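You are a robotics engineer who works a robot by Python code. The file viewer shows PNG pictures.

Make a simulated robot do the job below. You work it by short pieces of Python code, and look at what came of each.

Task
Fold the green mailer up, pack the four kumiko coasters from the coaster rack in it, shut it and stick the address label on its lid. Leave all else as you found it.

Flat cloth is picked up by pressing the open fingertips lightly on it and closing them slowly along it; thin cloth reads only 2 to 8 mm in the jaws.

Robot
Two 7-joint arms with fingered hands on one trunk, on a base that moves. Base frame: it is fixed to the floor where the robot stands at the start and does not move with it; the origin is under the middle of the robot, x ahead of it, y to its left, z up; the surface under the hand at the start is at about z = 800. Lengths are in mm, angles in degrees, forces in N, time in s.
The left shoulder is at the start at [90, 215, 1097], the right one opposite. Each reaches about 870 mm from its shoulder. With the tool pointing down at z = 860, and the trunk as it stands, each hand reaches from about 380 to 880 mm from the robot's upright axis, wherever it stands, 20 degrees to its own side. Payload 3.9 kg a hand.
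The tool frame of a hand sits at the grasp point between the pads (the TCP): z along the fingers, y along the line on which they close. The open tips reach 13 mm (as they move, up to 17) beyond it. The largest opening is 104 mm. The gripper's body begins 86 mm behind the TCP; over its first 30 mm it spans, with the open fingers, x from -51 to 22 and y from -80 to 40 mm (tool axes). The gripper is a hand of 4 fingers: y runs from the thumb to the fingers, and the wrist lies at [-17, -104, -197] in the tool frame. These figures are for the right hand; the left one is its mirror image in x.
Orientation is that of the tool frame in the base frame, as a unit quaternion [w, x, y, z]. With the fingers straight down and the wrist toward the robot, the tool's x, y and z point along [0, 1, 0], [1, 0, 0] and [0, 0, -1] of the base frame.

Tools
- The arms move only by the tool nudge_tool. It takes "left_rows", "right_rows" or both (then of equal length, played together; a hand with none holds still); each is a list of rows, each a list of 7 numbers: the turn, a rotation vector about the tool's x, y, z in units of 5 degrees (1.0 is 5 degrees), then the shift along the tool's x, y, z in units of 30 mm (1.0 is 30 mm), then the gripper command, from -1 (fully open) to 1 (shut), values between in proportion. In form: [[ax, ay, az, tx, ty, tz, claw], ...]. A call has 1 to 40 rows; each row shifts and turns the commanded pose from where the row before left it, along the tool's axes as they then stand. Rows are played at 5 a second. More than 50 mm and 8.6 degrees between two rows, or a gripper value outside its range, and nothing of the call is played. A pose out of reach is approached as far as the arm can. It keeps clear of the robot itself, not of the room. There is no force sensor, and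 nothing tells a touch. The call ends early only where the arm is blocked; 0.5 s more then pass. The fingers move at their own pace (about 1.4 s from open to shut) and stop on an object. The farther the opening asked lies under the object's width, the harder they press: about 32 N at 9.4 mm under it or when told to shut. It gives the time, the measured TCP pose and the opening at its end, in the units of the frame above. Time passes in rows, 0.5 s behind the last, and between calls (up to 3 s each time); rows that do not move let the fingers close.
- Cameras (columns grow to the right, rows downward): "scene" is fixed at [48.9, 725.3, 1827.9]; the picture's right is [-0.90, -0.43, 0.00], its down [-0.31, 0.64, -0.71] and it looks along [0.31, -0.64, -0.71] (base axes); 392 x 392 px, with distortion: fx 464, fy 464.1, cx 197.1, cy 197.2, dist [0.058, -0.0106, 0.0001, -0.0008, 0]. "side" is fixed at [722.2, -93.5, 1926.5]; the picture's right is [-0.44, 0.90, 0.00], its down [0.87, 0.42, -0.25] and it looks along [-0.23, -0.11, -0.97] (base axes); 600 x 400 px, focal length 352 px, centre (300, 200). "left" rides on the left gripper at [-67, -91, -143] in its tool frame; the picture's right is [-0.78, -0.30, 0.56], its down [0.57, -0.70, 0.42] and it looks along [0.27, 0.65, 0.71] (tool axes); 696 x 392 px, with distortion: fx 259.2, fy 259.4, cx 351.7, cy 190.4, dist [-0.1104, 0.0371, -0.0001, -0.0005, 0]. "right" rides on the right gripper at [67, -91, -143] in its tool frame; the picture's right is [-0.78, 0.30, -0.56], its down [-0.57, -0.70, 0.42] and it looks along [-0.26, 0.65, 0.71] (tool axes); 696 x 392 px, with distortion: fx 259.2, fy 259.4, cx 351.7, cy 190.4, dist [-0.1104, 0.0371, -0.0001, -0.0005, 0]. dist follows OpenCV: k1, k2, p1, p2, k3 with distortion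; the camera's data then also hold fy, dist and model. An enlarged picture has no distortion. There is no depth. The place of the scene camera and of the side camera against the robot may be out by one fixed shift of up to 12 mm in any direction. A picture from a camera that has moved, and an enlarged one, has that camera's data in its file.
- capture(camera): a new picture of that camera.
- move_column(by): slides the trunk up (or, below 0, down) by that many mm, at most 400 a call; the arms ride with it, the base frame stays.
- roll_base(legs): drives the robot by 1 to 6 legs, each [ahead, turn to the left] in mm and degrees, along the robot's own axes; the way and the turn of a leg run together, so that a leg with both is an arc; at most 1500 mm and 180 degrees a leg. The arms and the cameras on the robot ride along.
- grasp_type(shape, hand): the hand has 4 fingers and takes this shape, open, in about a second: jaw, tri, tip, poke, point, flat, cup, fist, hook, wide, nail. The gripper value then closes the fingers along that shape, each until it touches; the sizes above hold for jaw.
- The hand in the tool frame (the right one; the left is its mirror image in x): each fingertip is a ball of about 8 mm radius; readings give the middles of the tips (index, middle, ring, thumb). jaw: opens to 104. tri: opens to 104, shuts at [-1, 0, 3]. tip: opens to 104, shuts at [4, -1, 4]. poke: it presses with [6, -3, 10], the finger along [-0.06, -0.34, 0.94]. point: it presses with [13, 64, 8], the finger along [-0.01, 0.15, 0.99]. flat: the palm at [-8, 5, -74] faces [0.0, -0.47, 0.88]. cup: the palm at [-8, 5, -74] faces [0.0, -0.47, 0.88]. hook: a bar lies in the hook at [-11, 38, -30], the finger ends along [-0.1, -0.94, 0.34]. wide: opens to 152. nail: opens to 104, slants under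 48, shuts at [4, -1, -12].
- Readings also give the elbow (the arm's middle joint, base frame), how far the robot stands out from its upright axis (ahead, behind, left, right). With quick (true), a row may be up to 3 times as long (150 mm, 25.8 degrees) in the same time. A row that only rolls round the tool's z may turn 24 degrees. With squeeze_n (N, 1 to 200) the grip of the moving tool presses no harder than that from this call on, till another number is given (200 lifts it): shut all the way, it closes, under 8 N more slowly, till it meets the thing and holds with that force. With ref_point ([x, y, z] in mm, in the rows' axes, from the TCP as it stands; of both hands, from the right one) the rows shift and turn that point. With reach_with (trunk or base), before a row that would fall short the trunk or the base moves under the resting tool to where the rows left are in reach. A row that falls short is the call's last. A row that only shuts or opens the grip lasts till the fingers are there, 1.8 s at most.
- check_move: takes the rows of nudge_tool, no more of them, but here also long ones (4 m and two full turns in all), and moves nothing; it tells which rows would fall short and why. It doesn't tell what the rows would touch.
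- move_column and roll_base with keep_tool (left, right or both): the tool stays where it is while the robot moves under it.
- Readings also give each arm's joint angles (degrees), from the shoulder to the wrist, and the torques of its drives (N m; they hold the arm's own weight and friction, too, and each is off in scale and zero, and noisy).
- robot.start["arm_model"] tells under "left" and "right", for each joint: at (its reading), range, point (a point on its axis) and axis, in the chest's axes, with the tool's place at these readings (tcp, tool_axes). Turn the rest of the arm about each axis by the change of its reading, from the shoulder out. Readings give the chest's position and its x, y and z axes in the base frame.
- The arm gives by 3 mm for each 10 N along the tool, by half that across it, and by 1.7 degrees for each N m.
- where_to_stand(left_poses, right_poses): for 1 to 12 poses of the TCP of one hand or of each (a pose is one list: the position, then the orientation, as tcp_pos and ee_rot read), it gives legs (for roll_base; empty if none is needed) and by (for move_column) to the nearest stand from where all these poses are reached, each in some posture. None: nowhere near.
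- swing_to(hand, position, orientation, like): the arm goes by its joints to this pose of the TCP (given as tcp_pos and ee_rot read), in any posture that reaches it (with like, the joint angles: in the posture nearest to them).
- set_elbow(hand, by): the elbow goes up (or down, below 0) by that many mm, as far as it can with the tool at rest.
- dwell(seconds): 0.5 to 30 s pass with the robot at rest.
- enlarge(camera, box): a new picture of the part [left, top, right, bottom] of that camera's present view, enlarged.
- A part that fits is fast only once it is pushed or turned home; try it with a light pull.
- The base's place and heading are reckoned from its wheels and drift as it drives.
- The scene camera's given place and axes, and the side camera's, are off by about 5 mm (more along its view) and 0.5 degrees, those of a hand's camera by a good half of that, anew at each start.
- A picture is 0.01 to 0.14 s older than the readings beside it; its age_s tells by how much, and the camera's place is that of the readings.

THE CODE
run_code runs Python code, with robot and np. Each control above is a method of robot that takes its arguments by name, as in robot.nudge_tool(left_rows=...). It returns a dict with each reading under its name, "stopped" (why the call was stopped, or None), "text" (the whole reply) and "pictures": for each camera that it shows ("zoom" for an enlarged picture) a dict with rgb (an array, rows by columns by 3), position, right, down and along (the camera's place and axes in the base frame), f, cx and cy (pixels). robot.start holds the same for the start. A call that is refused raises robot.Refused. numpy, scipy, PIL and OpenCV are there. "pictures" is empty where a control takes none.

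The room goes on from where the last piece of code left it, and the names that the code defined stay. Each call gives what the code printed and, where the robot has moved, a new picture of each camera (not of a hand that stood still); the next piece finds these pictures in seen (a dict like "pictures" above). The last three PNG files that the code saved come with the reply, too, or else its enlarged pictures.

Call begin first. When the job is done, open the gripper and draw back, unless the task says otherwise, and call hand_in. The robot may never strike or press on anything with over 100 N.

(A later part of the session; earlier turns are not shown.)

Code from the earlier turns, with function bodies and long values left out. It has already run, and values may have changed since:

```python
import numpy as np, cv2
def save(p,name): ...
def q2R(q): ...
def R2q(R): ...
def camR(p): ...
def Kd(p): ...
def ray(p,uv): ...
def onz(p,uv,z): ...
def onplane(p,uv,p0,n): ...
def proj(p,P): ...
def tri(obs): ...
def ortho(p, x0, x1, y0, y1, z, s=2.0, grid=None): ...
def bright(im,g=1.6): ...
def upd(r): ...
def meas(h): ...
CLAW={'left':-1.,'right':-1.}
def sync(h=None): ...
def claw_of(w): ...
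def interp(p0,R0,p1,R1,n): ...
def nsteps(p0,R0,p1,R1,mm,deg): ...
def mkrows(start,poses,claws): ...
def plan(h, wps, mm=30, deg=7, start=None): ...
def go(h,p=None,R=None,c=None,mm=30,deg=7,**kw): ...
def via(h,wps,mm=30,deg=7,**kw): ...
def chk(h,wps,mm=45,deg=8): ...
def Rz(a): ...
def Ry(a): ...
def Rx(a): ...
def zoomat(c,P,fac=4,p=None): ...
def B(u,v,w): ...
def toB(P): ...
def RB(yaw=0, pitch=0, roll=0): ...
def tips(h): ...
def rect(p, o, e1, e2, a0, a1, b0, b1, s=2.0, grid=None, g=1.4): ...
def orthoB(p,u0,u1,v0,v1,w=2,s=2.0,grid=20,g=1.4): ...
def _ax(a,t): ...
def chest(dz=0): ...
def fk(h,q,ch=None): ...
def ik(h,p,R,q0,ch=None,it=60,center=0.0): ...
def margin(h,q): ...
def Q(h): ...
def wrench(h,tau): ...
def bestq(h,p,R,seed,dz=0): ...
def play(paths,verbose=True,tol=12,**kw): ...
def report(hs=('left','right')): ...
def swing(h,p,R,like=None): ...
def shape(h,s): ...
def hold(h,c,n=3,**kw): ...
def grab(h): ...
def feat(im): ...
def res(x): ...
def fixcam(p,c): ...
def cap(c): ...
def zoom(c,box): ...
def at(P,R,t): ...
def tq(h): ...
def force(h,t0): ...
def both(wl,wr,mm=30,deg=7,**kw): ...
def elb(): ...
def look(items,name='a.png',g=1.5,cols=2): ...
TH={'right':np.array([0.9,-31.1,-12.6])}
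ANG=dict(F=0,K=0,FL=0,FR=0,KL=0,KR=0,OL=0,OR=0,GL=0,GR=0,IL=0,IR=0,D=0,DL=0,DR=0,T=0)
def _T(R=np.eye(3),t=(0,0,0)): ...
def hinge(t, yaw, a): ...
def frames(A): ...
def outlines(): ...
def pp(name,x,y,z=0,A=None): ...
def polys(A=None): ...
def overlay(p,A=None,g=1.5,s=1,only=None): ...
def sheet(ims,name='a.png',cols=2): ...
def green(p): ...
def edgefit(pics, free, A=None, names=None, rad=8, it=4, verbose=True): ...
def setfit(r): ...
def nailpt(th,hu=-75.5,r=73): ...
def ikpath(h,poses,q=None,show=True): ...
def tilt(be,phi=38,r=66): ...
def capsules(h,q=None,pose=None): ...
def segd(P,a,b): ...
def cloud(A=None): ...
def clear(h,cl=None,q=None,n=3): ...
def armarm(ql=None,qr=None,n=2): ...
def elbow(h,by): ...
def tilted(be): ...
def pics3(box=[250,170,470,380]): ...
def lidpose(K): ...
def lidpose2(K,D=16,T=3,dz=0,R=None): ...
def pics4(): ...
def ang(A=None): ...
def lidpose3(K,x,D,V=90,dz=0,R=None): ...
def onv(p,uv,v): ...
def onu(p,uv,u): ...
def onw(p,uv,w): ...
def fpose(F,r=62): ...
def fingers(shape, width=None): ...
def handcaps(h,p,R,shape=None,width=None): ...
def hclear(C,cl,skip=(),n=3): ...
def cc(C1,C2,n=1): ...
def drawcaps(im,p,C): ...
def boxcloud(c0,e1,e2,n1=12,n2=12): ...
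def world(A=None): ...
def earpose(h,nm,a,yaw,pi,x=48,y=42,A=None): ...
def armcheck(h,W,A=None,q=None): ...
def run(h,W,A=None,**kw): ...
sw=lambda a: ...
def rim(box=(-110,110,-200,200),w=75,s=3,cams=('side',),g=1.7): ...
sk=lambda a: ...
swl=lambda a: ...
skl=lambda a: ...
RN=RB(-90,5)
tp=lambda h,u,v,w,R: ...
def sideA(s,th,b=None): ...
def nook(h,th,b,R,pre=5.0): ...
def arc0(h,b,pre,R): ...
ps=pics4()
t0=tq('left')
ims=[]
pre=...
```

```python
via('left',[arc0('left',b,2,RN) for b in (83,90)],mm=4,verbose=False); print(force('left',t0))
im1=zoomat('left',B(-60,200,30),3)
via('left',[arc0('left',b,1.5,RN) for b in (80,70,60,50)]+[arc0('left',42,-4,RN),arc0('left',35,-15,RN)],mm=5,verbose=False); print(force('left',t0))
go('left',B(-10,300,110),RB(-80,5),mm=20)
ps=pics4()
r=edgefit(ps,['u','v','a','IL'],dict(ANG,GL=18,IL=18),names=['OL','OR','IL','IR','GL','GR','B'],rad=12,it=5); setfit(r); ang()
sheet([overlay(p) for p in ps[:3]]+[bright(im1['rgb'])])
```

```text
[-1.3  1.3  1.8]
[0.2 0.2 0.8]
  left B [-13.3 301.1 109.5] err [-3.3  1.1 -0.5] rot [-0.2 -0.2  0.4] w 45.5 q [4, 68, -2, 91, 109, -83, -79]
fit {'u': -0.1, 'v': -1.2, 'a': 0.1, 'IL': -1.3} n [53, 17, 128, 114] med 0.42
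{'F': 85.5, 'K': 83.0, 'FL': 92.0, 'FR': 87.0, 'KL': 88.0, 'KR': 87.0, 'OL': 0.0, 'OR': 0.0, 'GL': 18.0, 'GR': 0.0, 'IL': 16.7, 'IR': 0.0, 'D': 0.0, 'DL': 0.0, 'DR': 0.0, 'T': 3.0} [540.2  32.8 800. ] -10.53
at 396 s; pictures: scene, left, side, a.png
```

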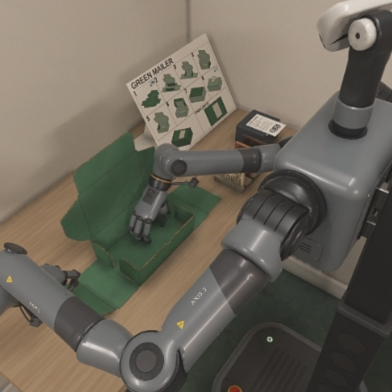

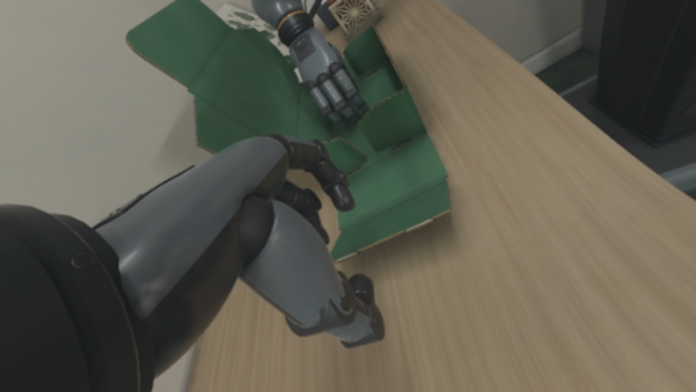

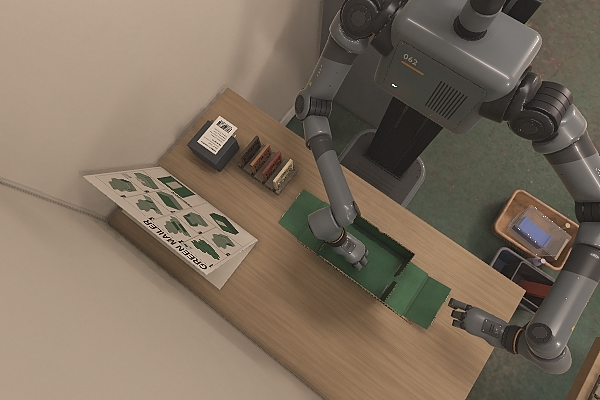

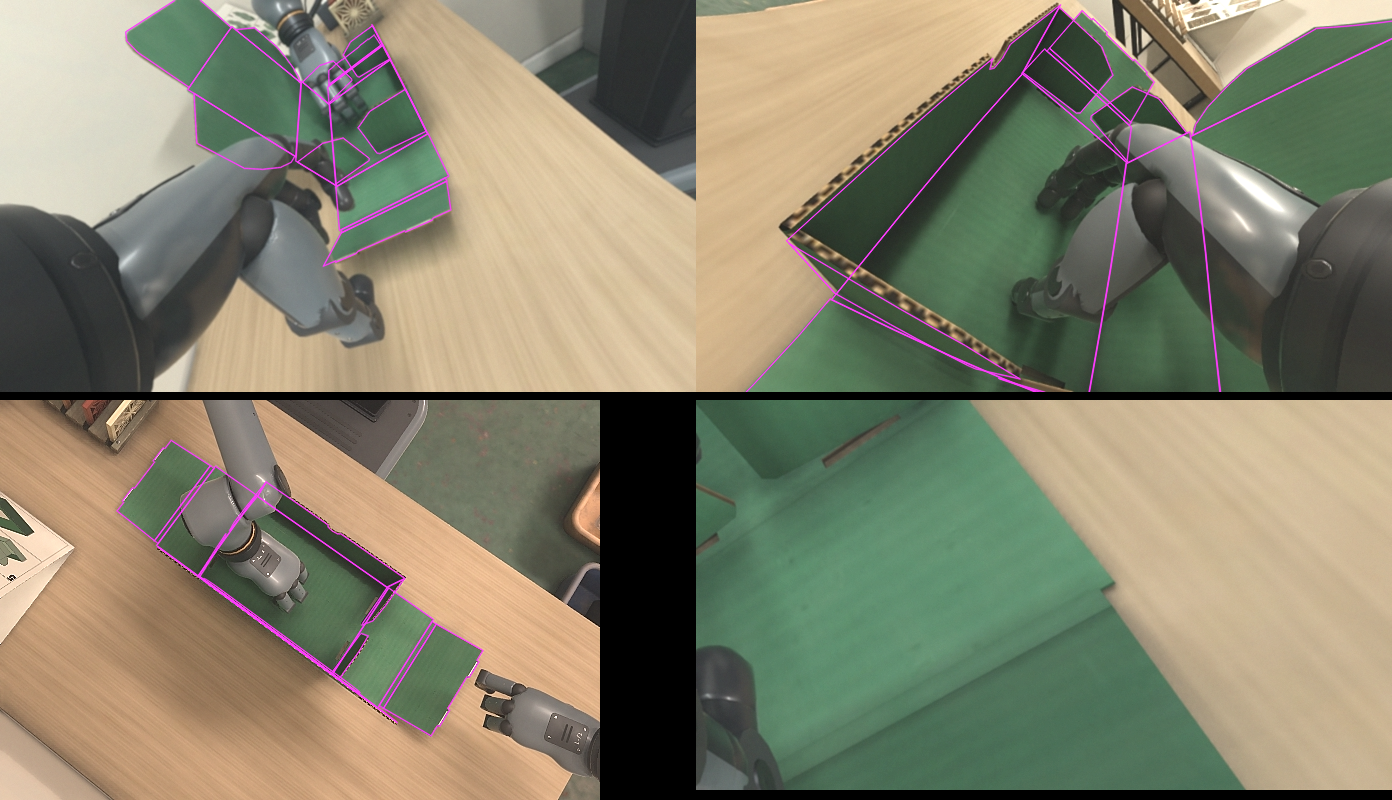

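```python
r=edgefit(ps,['u','v','a','IL'],dict(ANG,GL=0,IL=38),names=['OL','OR','IL','IR','GL','GR','B'],rad=6,it=4); setfit(r); ang()
go('right',B(5,-42,22),verbose=False); via('right',[(B(5,-45,22),None,0.45),(B(5,-45,22),None,0.45),(B(5,-60,22),None,0.45)],mm=8); tr=tq('right')
print(hclear(handcaps('right',*meas('right')),{k:v for k,v in world().items() if k!='B'}))
go('right',B(5,-60,9),mm=4); print(force('right',tr))
I0=float(ANG['IL'])
def sideB(h,th,R,x=None,I0=I0):
    s='L' if h=='left' else 'R';lam=min(th/22,1)
    A=dict(ANG,**{'O'+s:th,'G'+s:lam*(12+0.08*th),'I'+s:I0+lam*(10+0.07*th)})
    x=np.interp(th,[0,20,40],[66,62,58]) if x is None else x
    P=pp('I'+s,x,0,-9.5,A);return at(B(*P),R,TH[h]),R,A,P
RN=RB(-90,12)
CR=handcaps('right',*meas('right'))
for th in (0,20,45,70,90):
    p,R,A,P=sideB('left',th,RN);C=handcaps('left',p,R);print(th,P.round(),hclear(C,world(A),skip=[('T2','IL')]),cc(C,CR))
p0=sideB('left',0,RN)[3]
W=[tp('left',0,295,70,RN),tp('left',0,292,p0[2]-5,RN),tp('left',0,p0[1]+2,p0[2]-4,RN)]+[sideB('left',t,RN)[:2] for t in (0,4,8,14,22,30,40,50)]
run('left',W,mm=8)
sheet([overlay(p,sideB('left',50,RN)[2],only=['OL','GL','IL']) for p in pics4()])
```

```text
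fit {'u': 0.0, 'v': 0.2, 'a': -0.0, 'IL': -2.0} n [54, 18, 128, 114] med 0.35
{'F': 85.5, 'K': 83.0, 'FL': 92.0, 'FR': 87.0, 'KL': 88.0, 'KR': 87.0, 'OL': 0.0, 'OR': 0.0, 'GL': 0.0, 'GR': 0.0, 'IL': 36.0, 'IR': 0.0, 'D': 0.0, 'DL': 0.0, 'DR': 0.0, 'T': 3.0} [540.2  33.  800. ] -10.54
  right B [  6.5 -61.6  20.9] err [ 1.5 -1.6 -1.1] rot [-0.2  0.4 -0.2] w 27.2 q [27, 15, -43, 94, 53, -73, -40]
[(6, 'T0', 'KR'), (9, 'I2', 'table'), (9, 'M2', 'table')]
  right B [  6.3 -59.9  15.9] err [1.3 0.1 6.9] rot [ 0.1  0.1 -0.2] w 29.1 q [27, 15, -43, 93, 53, -72, -40]
[-0.7 -2.3 15.6]
0 [  0. 264.  33.] [(7, 'T1', 'IL'), (17, 'M1', 'IL'), (19, 'M2', 'IL')] [(191, 'I0', 'I0')]
20 [  0. 221.  91.] [(12, 'R1', 'IL'), (14, 'M1', 'IL'), (14, 'R2', 'IL')] [(161, 'I0', 'I0')]
45 [  0. 168. 120.] [(7, 'R1', 'IL'), (9, 'M1', 'IL'), (9, 'R2', 'IL')] [(119, 'I1', 'I0')]
70 [ -0. 110. 127.] [(13, 'M1', 'IL'), (14, 'R1', 'IL'), (15, 'M2', 'IL')] [(71, 'I1', 'I0')]
90 [ -0.  66. 113.] [(11, 'T1', 'IL'), (20, 'M1', 'IL'), (22, 'M2', 'IL')] [(27, 'I1', 'b1')]
arm left margin 28 [(110, 'wr', 'DL'), (119, 'wr', 'DL')]
  left B [ -1.4 123.1 117.1] err [-2.1  0.1 -0.7] rot [0.  0.1 0.1] w 46.7 q [12, 59, -12, 106, 106, -78, -68]
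at 408 s; pictures: scene, right, left, side, a.png
```

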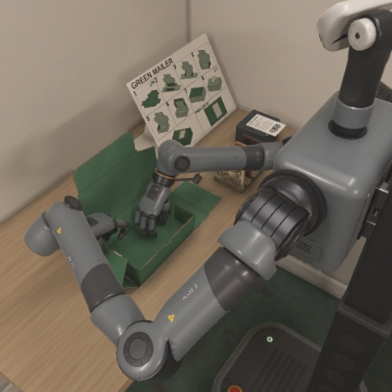

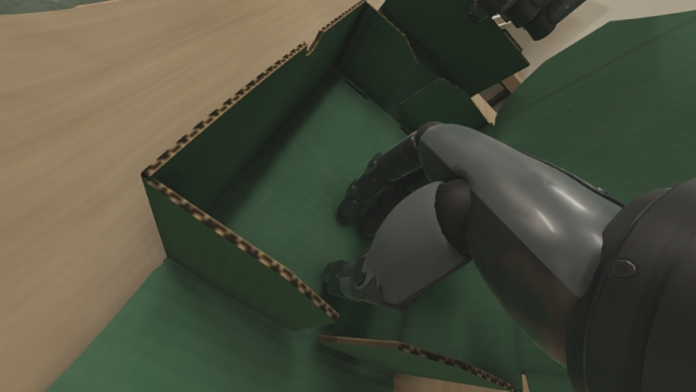

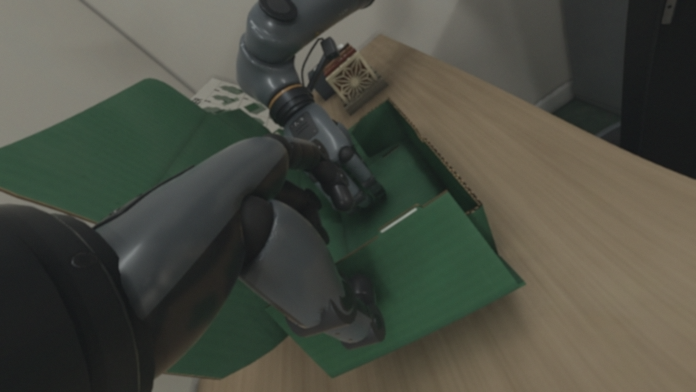

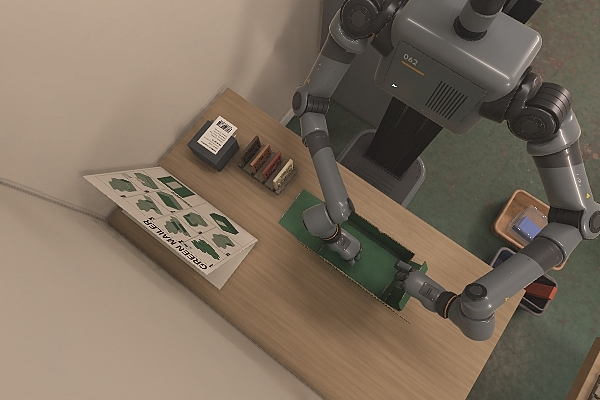

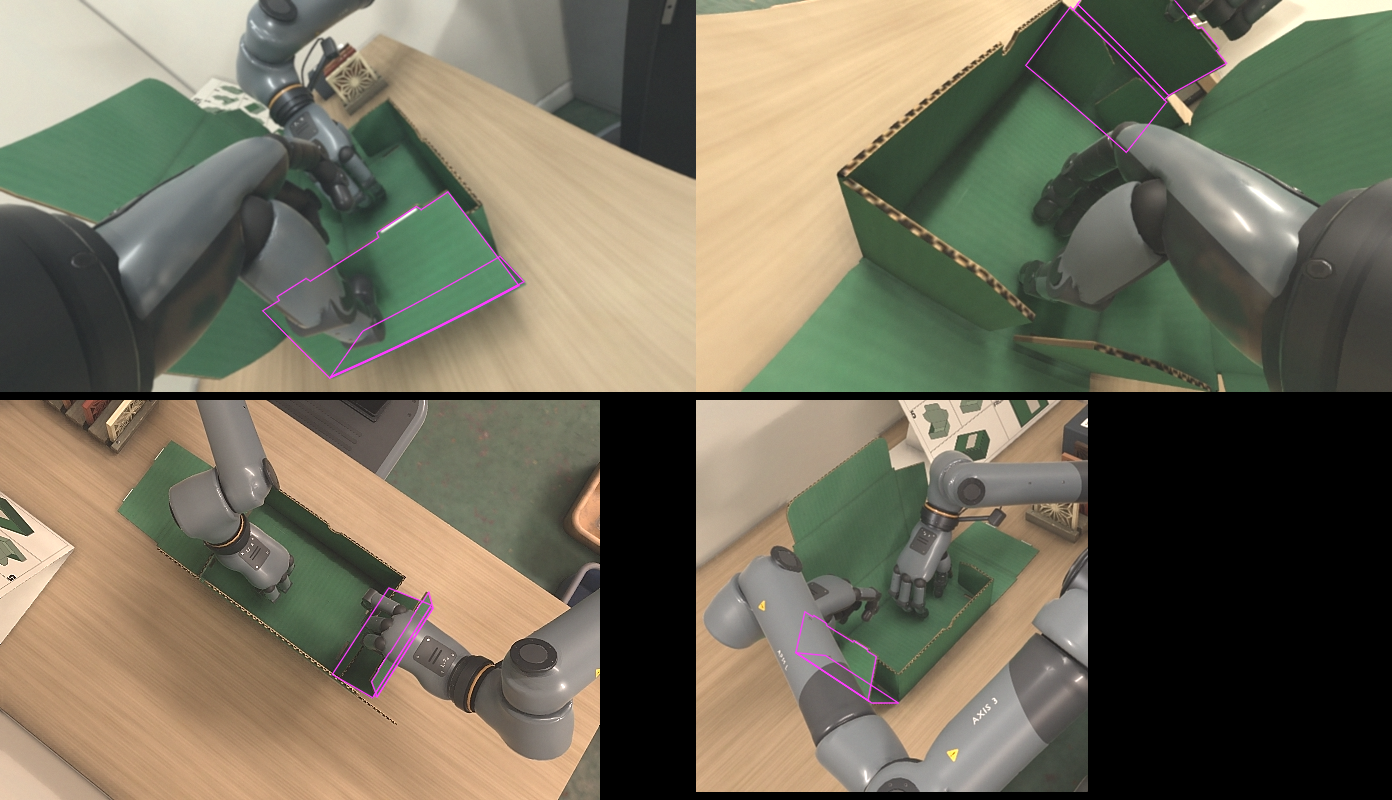

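```python
t0=tq('left')
via('left',[sideB('left',t,RN)[:2] for t in (58,66,74,82,90)],mm=8); print(force('left',t0),force('right',tr))
A=sideB('left',90,RN)[2]
ps=[cap('left'),cap('right'),zoomat('side',B(0,120,60),6),zoomat('scene',B(-60,120,50),6)]
sheet([overlay(p,A,only=['OL','GL','IL']) for p in ps])
```

```text
left B [  0.2  31.7 108.7] err [-0.5 -0.5  1.4] rot [0.1 0.2 0.1] w 45.3 q [16, 52, -22, 111, 96, -72, -57]
[-1.8  2.4  3. ] [-0.4 -3.7 15.8]
at 411 s; pictures: scene, left, side, a.png
```

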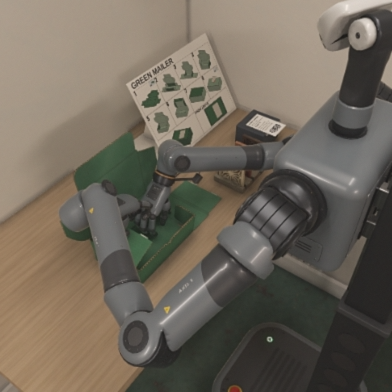

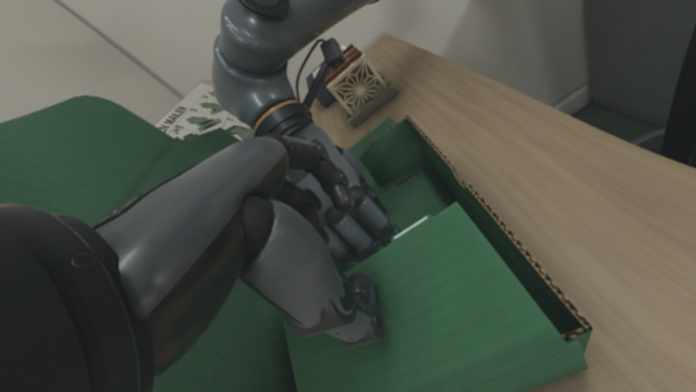

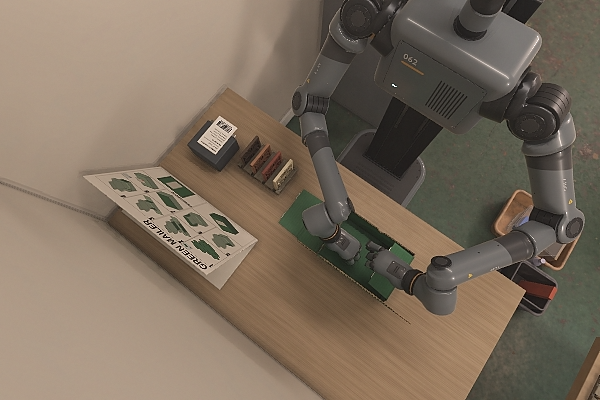

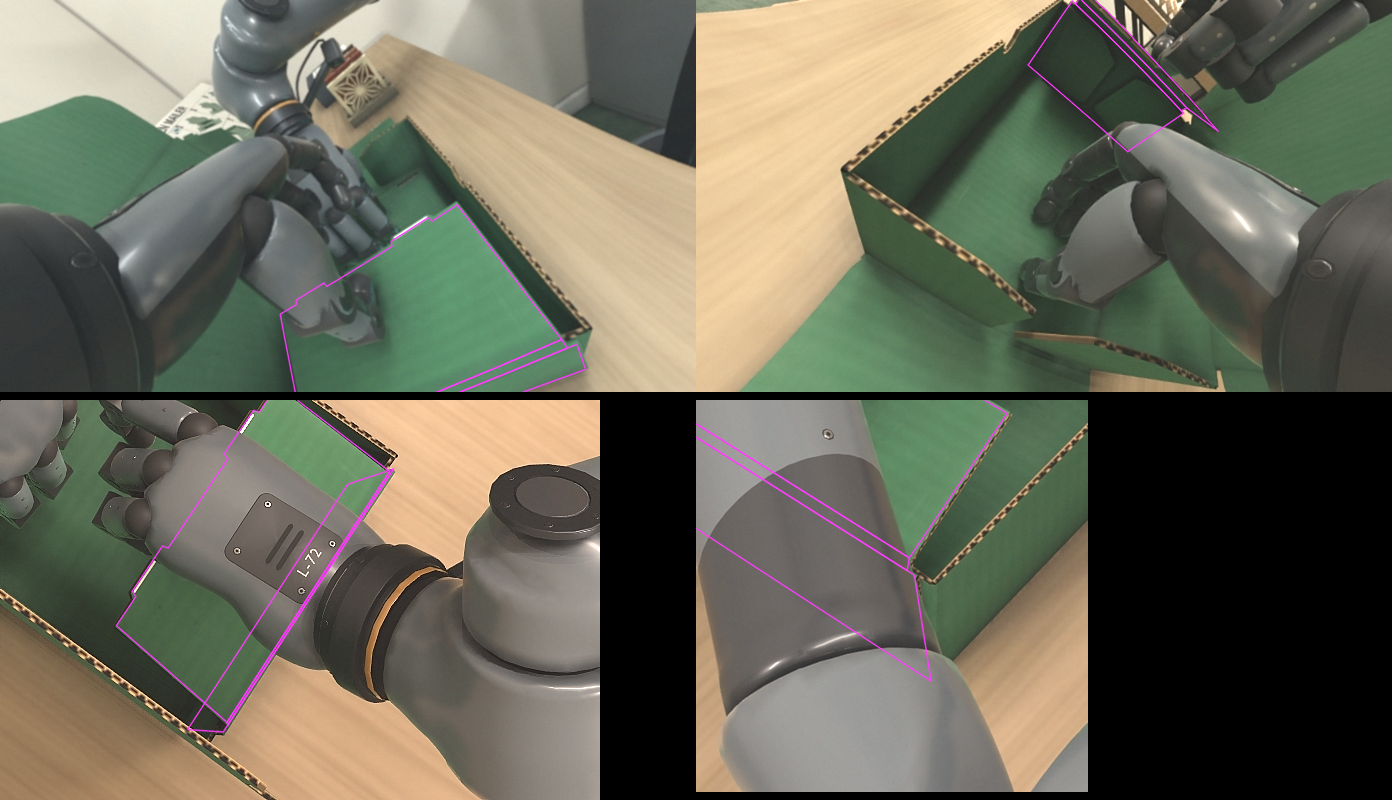

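```python
W=[sideB('left',t,RN)[:2] for t in (80,70,60,50,42)]; W.append((W[-1][0]+B(0,60,25)-B(0,0,0),))
via('left',W,mm=12)
shape('left','jaw'); hold('left',claw_of(64),3,verbose=False)
ps=pics4()
r=edgefit(ps,['OL','IL'],dict(ANG,OL=54,GL=0,IL=38),names=['OL','IL','GL'],rad=12,it=5); setfit(r); ang()
sheet([overlay(p) for p in ps])
def jawpose(h,Pf,Pt,u=-10):
    # Pf, Pt: (outward, up) of the fingertips and the thumb tip
    g=1 if h=='left' else -1;Pf=np.array(Pf,float);Pt=np.array(Pt,float);d=Pf-Pt
    pi=np.degrees(np.arctan2(d[1],-d[0]));R=RB(-90*g,pi);m=(Pf+Pt)/2;wd=np.linalg.norm(d)-16
    return at(B(u,g*m[0],m[1]),R,(0,0,3)),R,claw_of(wd),wd,pi
def roll(h,phi,G0=19,I0=53,x=58):
    s='L' if h=='left' else 'R';t=(phi-90-G0-I0)/(180-G0-I0)
    A=dict(ANG,**{'O'+s:90,'G'+s:G0+(90-G0)*t,'I'+s:I0+(90-I0)*t})
    P=pp('I'+s,np.interp(phi,[180,270],[x,52]),0,-9.8,A);Pf=(abs(P[1]),P[2])
    Pt=(max(129.5,Pf[0]+75 if phi<180 else 0),max(Pf[1]-np.interp(phi,[200,262],[27,0]),26))
    return jawpose(h,Pf,Pt)+(A,Pf,Pt)
CR=handcaps('right',*meas('right'))
for phi in (162,180,195,210,225,240,255,270):
    p,R,c,wd,pi,A,Pf,Pt=roll('left',phi);C=handcaps('left',p,R,'jaw',wd)
    print(phi,np.round(Pf),np.round(Pt),round(wd),round(pi),hclear(C,world(A),skip=[(k+'2',n) for k in 'IMRT' for n in('IL','OL','GL')]),cc(C,CR))
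```

```text
left B [ -0.3 202.2 136.8] err [-1.   1.3  0.1] rot [0.  0.1 0.1] w 45.2 q [10, 63, -6, 98, 112, -86, -75]
fit {'OL': 3.8, 'IL': 2.5} n [6, 41, 81] med 1.02
{'F': 85.5, 'K': 83.0, 'FL': 92.0, 'FR': 87.0, 'KL': 88.0, 'KR': 87.0, 'OL': 57.8, 'OR': 0.0, 'GL': 0.0, 'GR': 0.0, 'IL': 40.5, 'IR': 0.0, 'D': 0.0, 'DL': 0.0, 'DR': 0.0, 'T': 3.0} [540.2  33.  800. ] -10.54
162 [ 66. 113.] [141.  86.] 64 20 [(13, 'I1', 'IL'), (13, 'M1', 'IL'), (13, 'R1', 'IL')] [(80, 'M2', 'M0')]
180 [59. 95.] [130.  68.] 60 21 [(5, 'T2', 'FL'), (9, 'T1', 'GL'), (13, 'I1', 'IL')] [(70, 'M2', 'I0')]
195 [58. 79.] [130.  52.] 60 21 [(5, 'T2', 'FL'), (6, 'T1', 'OL'), (12, 'I1', 'IL')] [(67, 'M2', 'I0')]
210 [62. 64.] [130.  42.] 56 18 [(5, 'T2', 'FL'), (6, 'T1', 'OL'), (11, 'I1', 'IL')] [(67, 'M2', 'I0')]
225 [68. 51.] [130.  35.] 47 15 [(5, 'T1', 'OL'), (5, 'T2', 'FL'), (9, 'I1', 'IL')] [(71, 'M1', 'I0')]
240 [78. 40.] [130.  30.] 36 11 [(4, 'T1', 'OL'), (5, 'T2', 'FL'), (8, 'I1', 'IL')] [(75, 'R0', 'M0')]
255 [90. 32.] [130.  29.] 23 4 [(3, 'T1', 'OL'), (5, 'T2', 'FL'), (8, 'I1', 'IL')] [(79, 'M0', 'I0')]
270 [104.  28.] [130.  28.] 10 0 [(2, 'T1', 'OL'), (3, 'I2', 'FL'), (4, 'M2', 'FL')] [(86, 'M0', 'I0')]
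at 417 s; pictures: scene, left, side, a.png
```

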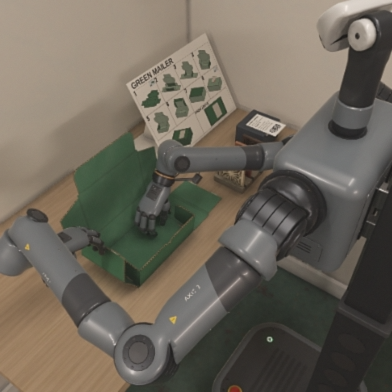

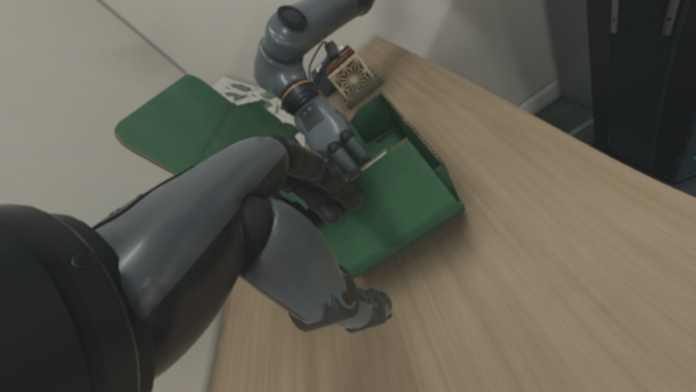

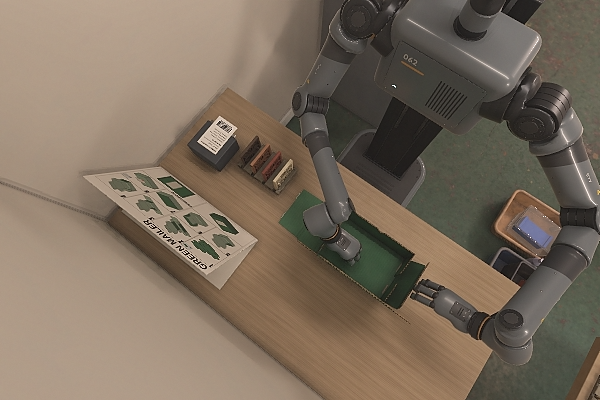

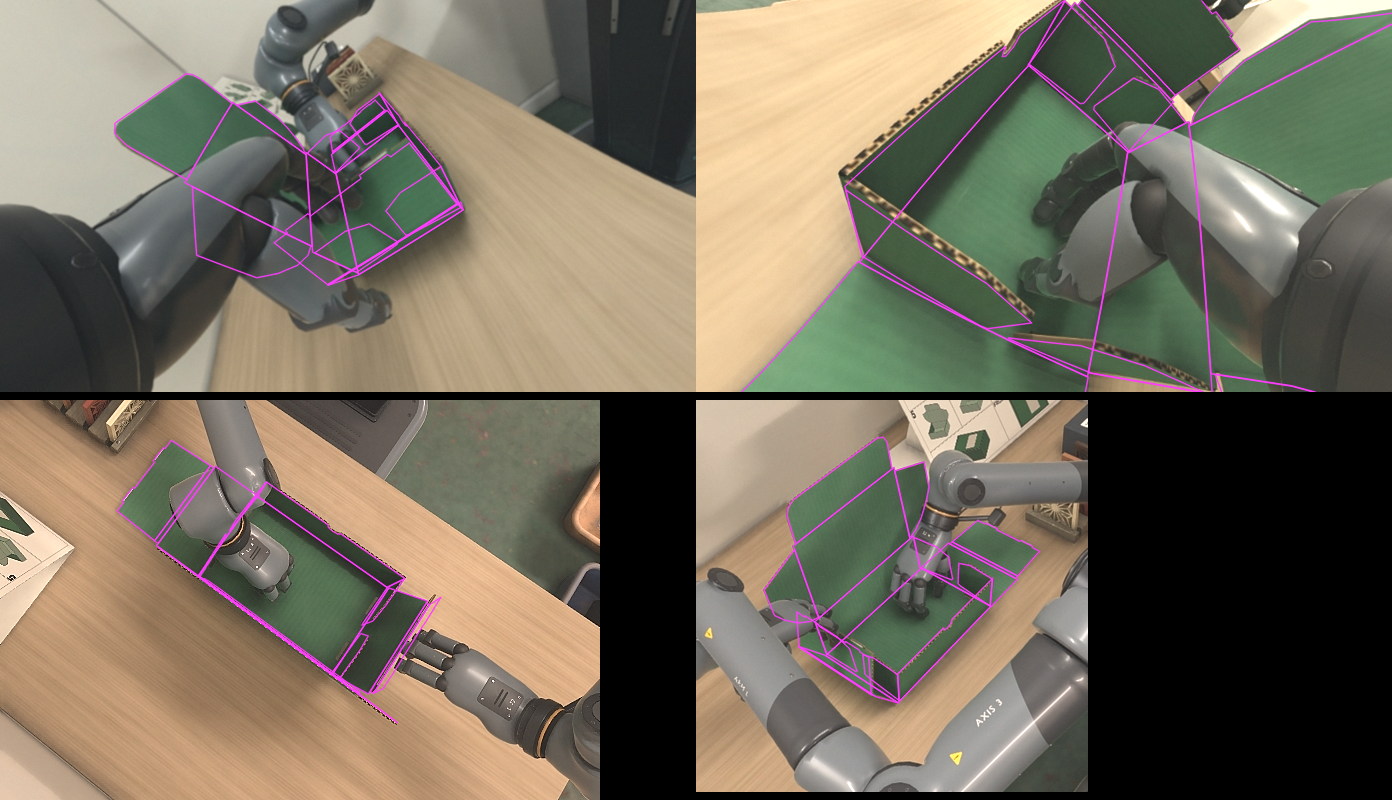

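```python
def pre_roll(h,th,G,I,dz=0):
    s='L' if h=='left' else 'R';A=dict(ANG,**{'O'+s:th,'G'+s:G,'I'+s:I});P=pp('I'+s,58,0,-9.8-dz,A);Pf=(abs(P[1]),P[2])
    return jawpose(h,Pf,(Pf[0]+75,Pf[1]-27))[:3]
W=[pre_roll('left',56,0,39,8),pre_roll('left',60,4,42),pre_roll('left',70,10,47),pre_roll('left',80,15,50),pre_roll('left',90,19,53)]
run('left',W,mm=8); t0=tq('left')
via('left',[roll('left',171)[:2],roll('left',180)[:3],roll('left',195)[:2]],mm=6,squeeze_n=12); print(force('left',t0),force('right',tr))
def sideviews(h,A,name='a.png'):
    s='L' if h=='left' else 'R';g=1 if h=='left' else -1;o='right' if h=='left' else 'left'
    ps=[cap(h),zoomat(o,B(-20,100*g,40),2),zoomat('side',B(0,110*g,60),6),zoomat('scene',B(-40,110*g,50),6)]
    sheet([overlay(p,A,g=2.2 if i<2 else 1.6,only=['O'+s,'G'+s,'I'+s]) for i,p in enumerate(ps)],name);return ps
ps=sideviews('left',roll('left',195)[5])
```

```text
arm left margin 26 [(100, 'wr', 'DL'), (123, 'wr', 'DL')]
  left B [-11.2 104.8 102.2] err [-1.2  0.4 -0.3] rot [ 0.  -0.2  0.2] w 64.7 q [8, 55, -11, 104, 110, -76, -73]
  left B [-11.1  95.2  70.7] err [-1.1  0.3  2. ] rot [-0.3  0.3  0.1] w 60.9 q [8, 52, -14, 100, 108, -75, -76]
[0.8 0.1 1.1] [ 0.1 -2.5 15.6]
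at 425 s; pictures: scene, left, side, a.png
```

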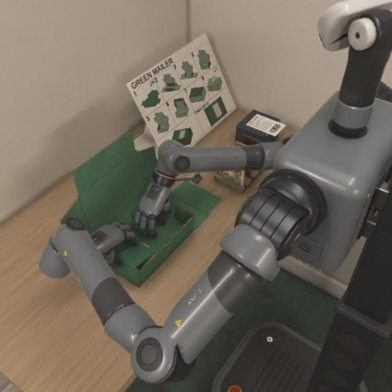

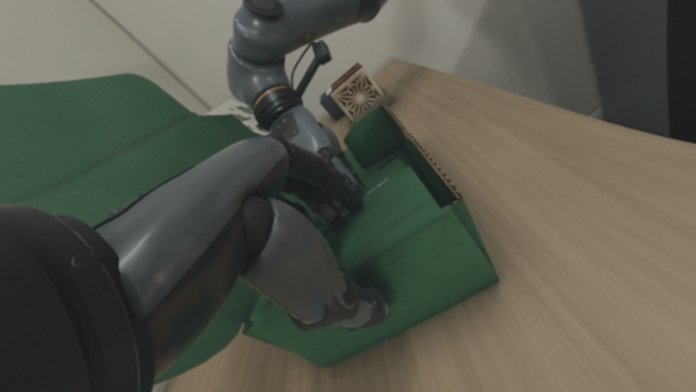

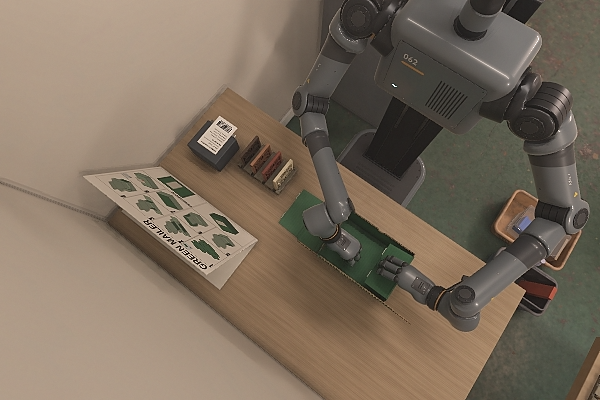

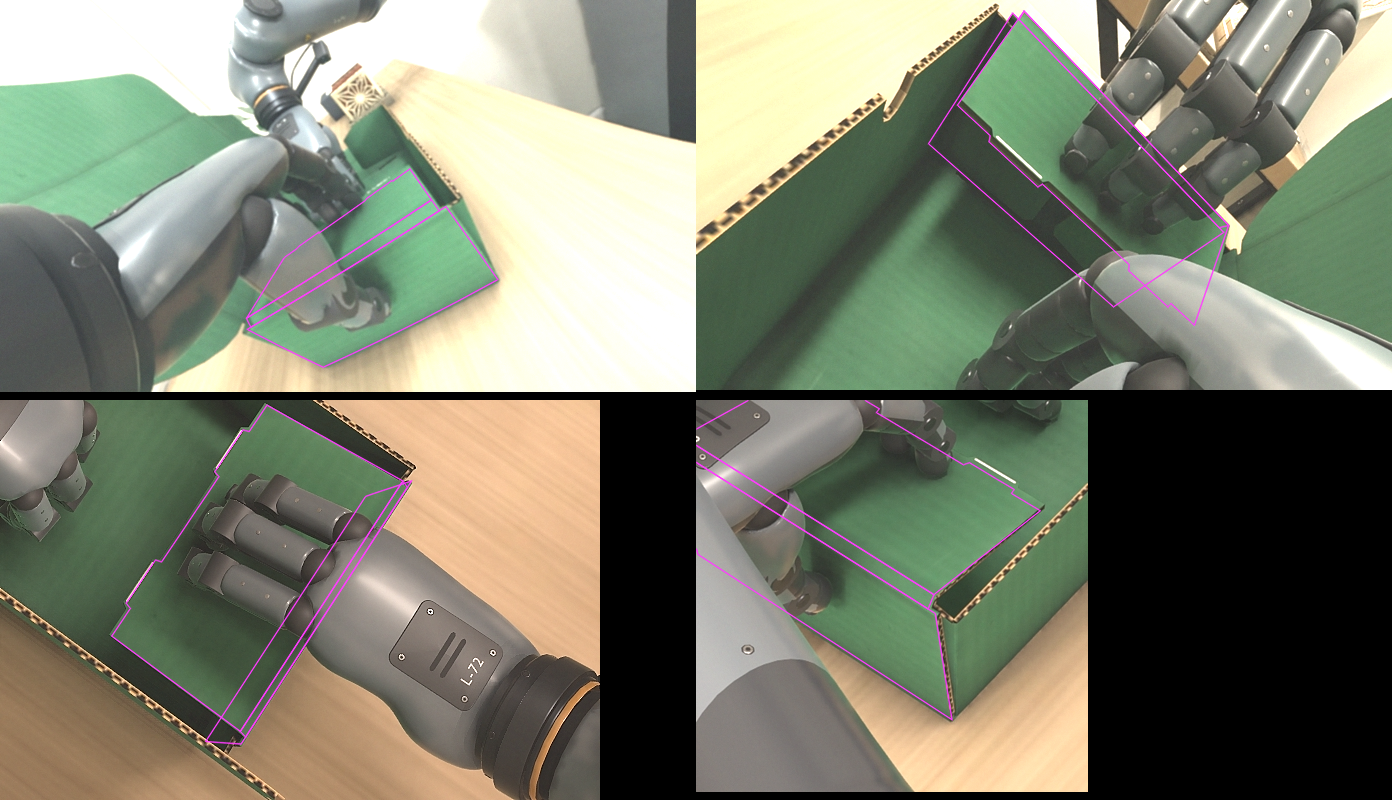

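```python
def rollrows(h,phis):
    out=[];last=CLAW[h]
    for ph in phis:
        p,R,c=roll(h,ph)[:3]
        if abs(c-last)*52<3.2: c=last
        out+= [(p,R,c)]; last=c
    return out
for ph in ([203,210,218,225],[232,240,246,252]):
    play({'left':rollrows('left',ph)}); print(force('left',t0),force('right',tr),toB(tips('left')))
ps=sideviews('left',roll('left',252)[5])
```

```text
left B [-11.9  99.5  47.6] err [-1.9 -0.2  1.9] rot [-0.3 -0.2  0. ] w 46.0 q [9, 53, -18, 101, 102, -73, -75]
[-0.6  1.8  2.6] [ 1.  -0.9 13.9] [[-21.6  68.6  51. ]
 [ -0.6  68.3  51.9]
 [ 20.5  71.3  55.6]
 [-11.8 127.   36.8]]
  left B [-11.4 105.3  43.8] err [-1.4 -3.6  9.7] rot [-1.4 -0.1 -0.1] w 37.8 q [11, 54, -21, 104, 95, -72, -69]
[-0.9 -3.6 15.3] [ 2.5  0.6 12.7] [[-20.9  78.2  43.7]
 [ -0.9  77.2  44.8]
 [ 20.6  79.8  47.4]
 [-11.  129.5  38.3]]
at 427 s; pictures: scene, left, side, a.png
```

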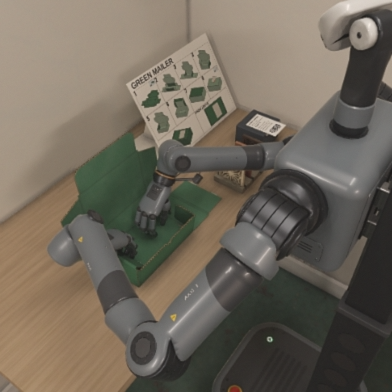

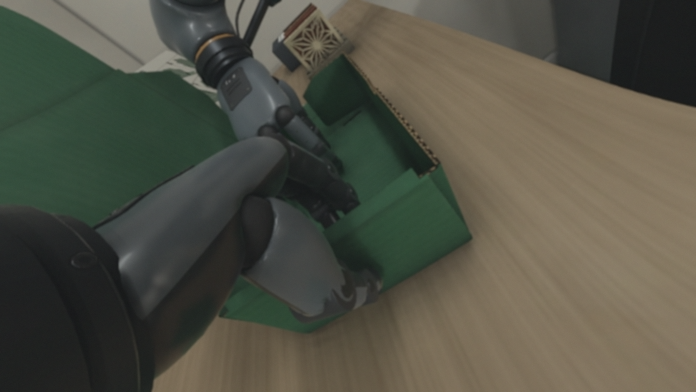

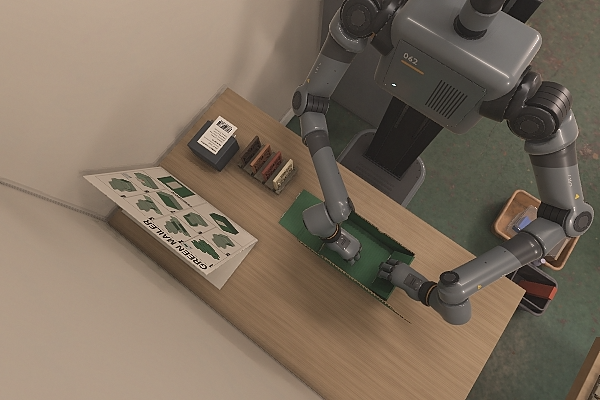

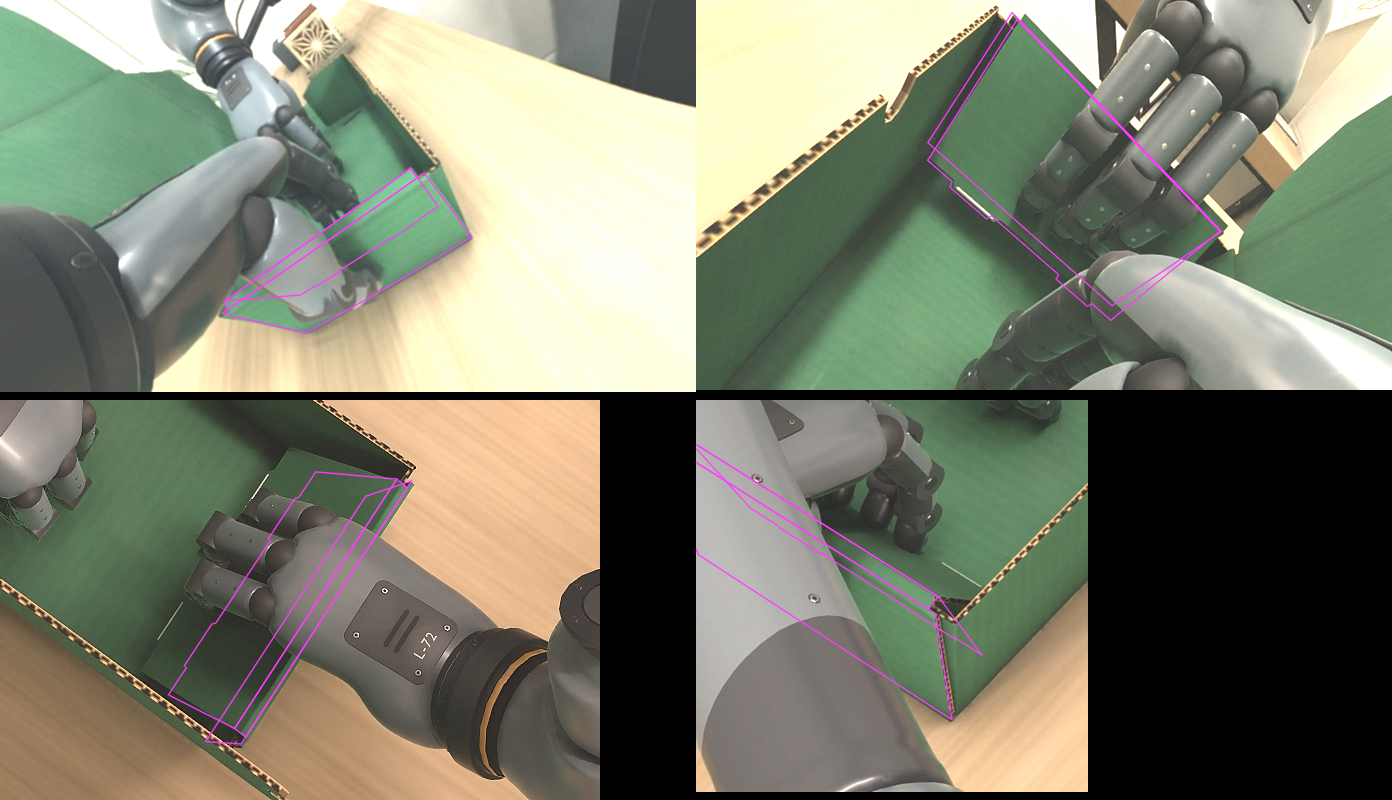

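```python
def rp(h,v,w,pi,wd=None,u=-10):
    g=1 if h=='left' else -1
    return (B(u,g*v,w),RB(-90*g,pi),None if wd is None else claw_of(wd))
via('left',[rp('left',106,47,15,33)],mm=4,deg=3); print(force('left',t0),toB(tips('left')))
via('left',[rp('left',110,45,15,25)],mm=4,deg=3); print(force('left',t0),toB(tips('left')))
ps=sideviews('left',roll('left',252)[5])
```

```text
left B [-11.3 106.6  47.8] err [-1.3  0.6  0.8] rot [-0.1  0.3  0.2] w 33.9 q [9, 53, -17, 100, 103, -74, -75]
[-0.8  1.2 -3.5] [[-20.5  82.3  49.6]
 [ -0.6  81.8  50.4]
 [ 20.9  82.6  53.5]
 [-10.5 130.2  38. ]]
  left B [-11.3 107.7  45.7] err [-1.3 -2.3  0.7] rot [-0.2  0.2  0.1] w 30.8 q [9, 53, -17, 100, 103, -74, -76]
[-0.4 -2.3 -1.9] [[-20.6  83.4  47.6]
 [ -0.7  82.9  48.4]
 [ 20.2  84.4  52. ]
 [ -9.9 127.9  36.7]]
at 429 s; pictures: scene, left, side, a.png
```

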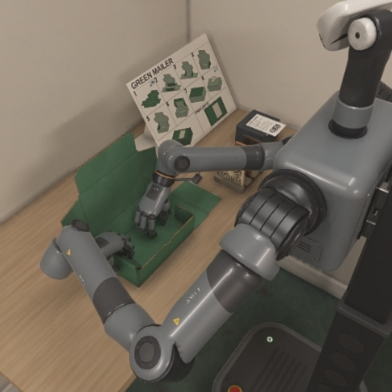

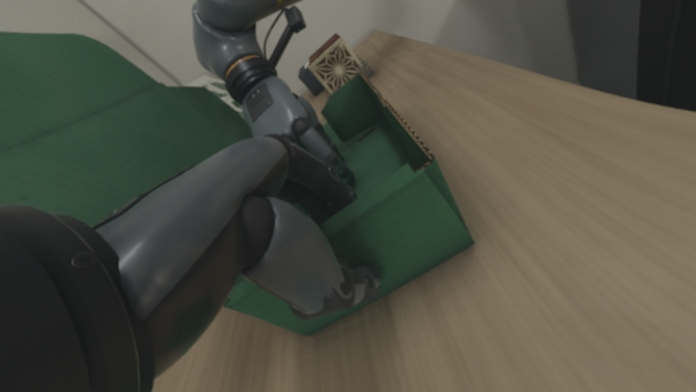

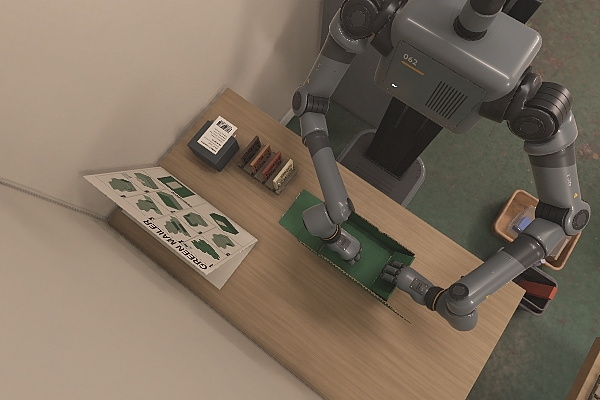

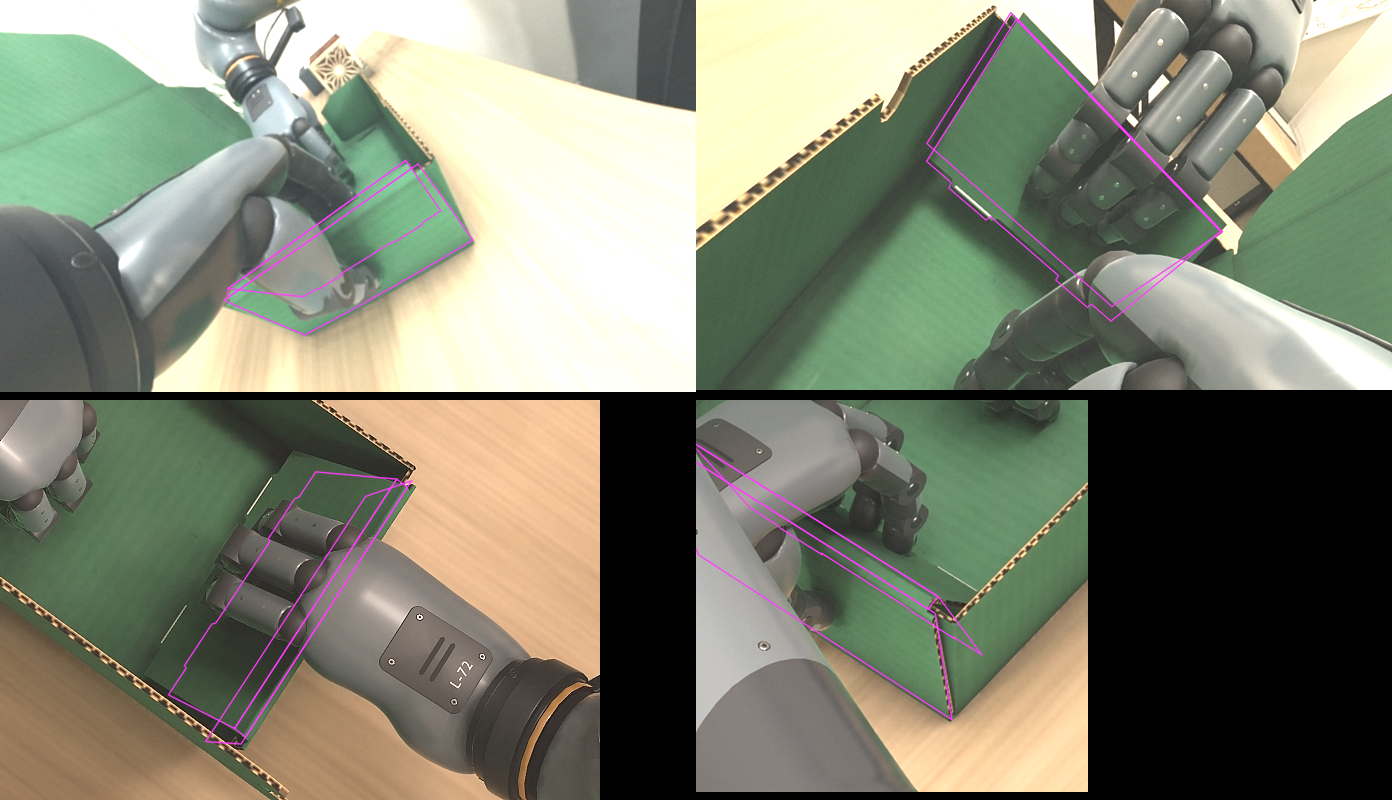

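```python
via('left',[rp('left',110,43,15,20)],mm=4,deg=3,squeeze_n=22); hold('left',claw_of(20),2,verbose=False); report(['left']); print(force('left',t0),toB(tips('left')))
ps=sideviews('left',roll('left',252)[5])
```

```text
left B [-11.9 109.8  45.3] err [-1.9 -0.2  2.3] rot [-0.  -0.1  0.4] w 27.8 q [9, 53, -17, 100, 103, -74, -76]
  left B [-11.9 109.7  45.3] err [-1.9 -0.3  2.3] rot [-0.  -0.1  0.4] w 28.1 q [9, 53, -17, 100, 103, -74, -76]
[ 0.2 -2.9  2.1] [[-21.1  86.2  47.2]
 [ -0.6  85.3  48.1]
 [ 18.9  87.3  51.4]
 [-10.5 129.6  38.5]]
at 431 s; pictures: scene, side, a.png
```

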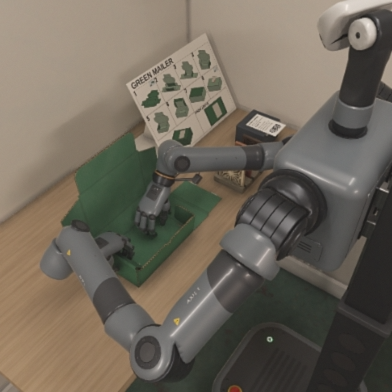

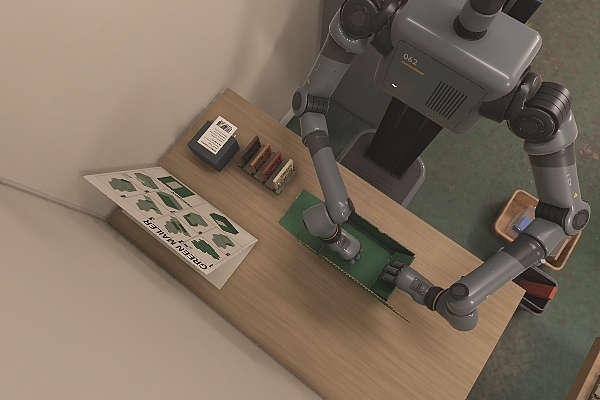

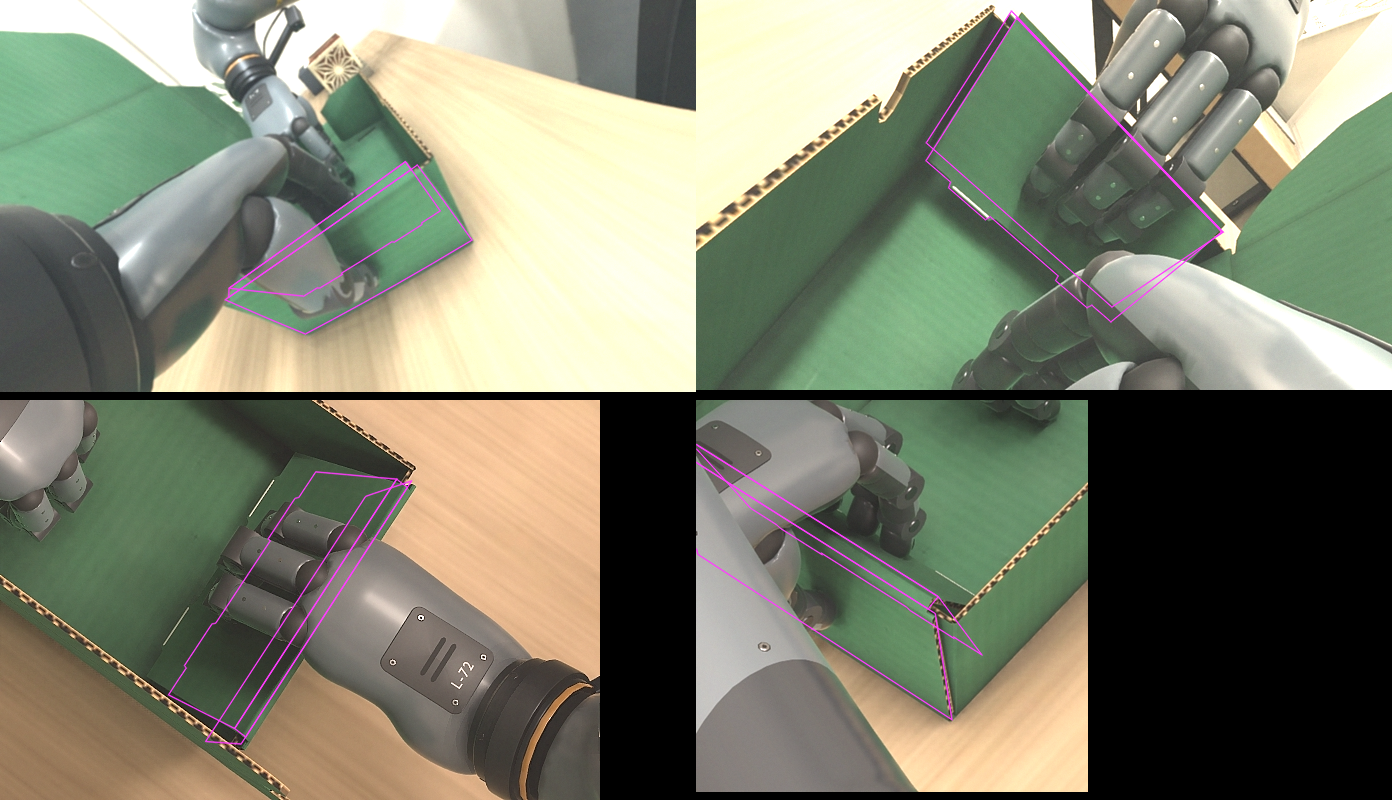

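```python
def big(p,g=2.0,s=1.7): return cv2.resize(bright(p['rgb'],g),None,fx=s,fy=s,interpolation=cv2.INTER_CUBIC)
z1=zoomat('scene',B(-60,118,70),6); z2=zoomat('left',B(-70,118,75),5); z3=zoomat('left',B(-10,118,70),3); z4=zoomat('right',B(-70,112,70),5); z5=zoomat('right',B(70,112,70),5)
sheet([big(z1,2,1.75),bright(z2['rgb'],2.5),bright(z3['rgb'],2.5),bright(z4['rgb'],2.5)]); sheet([bright(z5['rgb'],2.5),bright(zoomat('side',B(70,112,70),6)['rgb'],2)],'b.png')
```

```text
at 431 s; pictures: a.png, b.png
```

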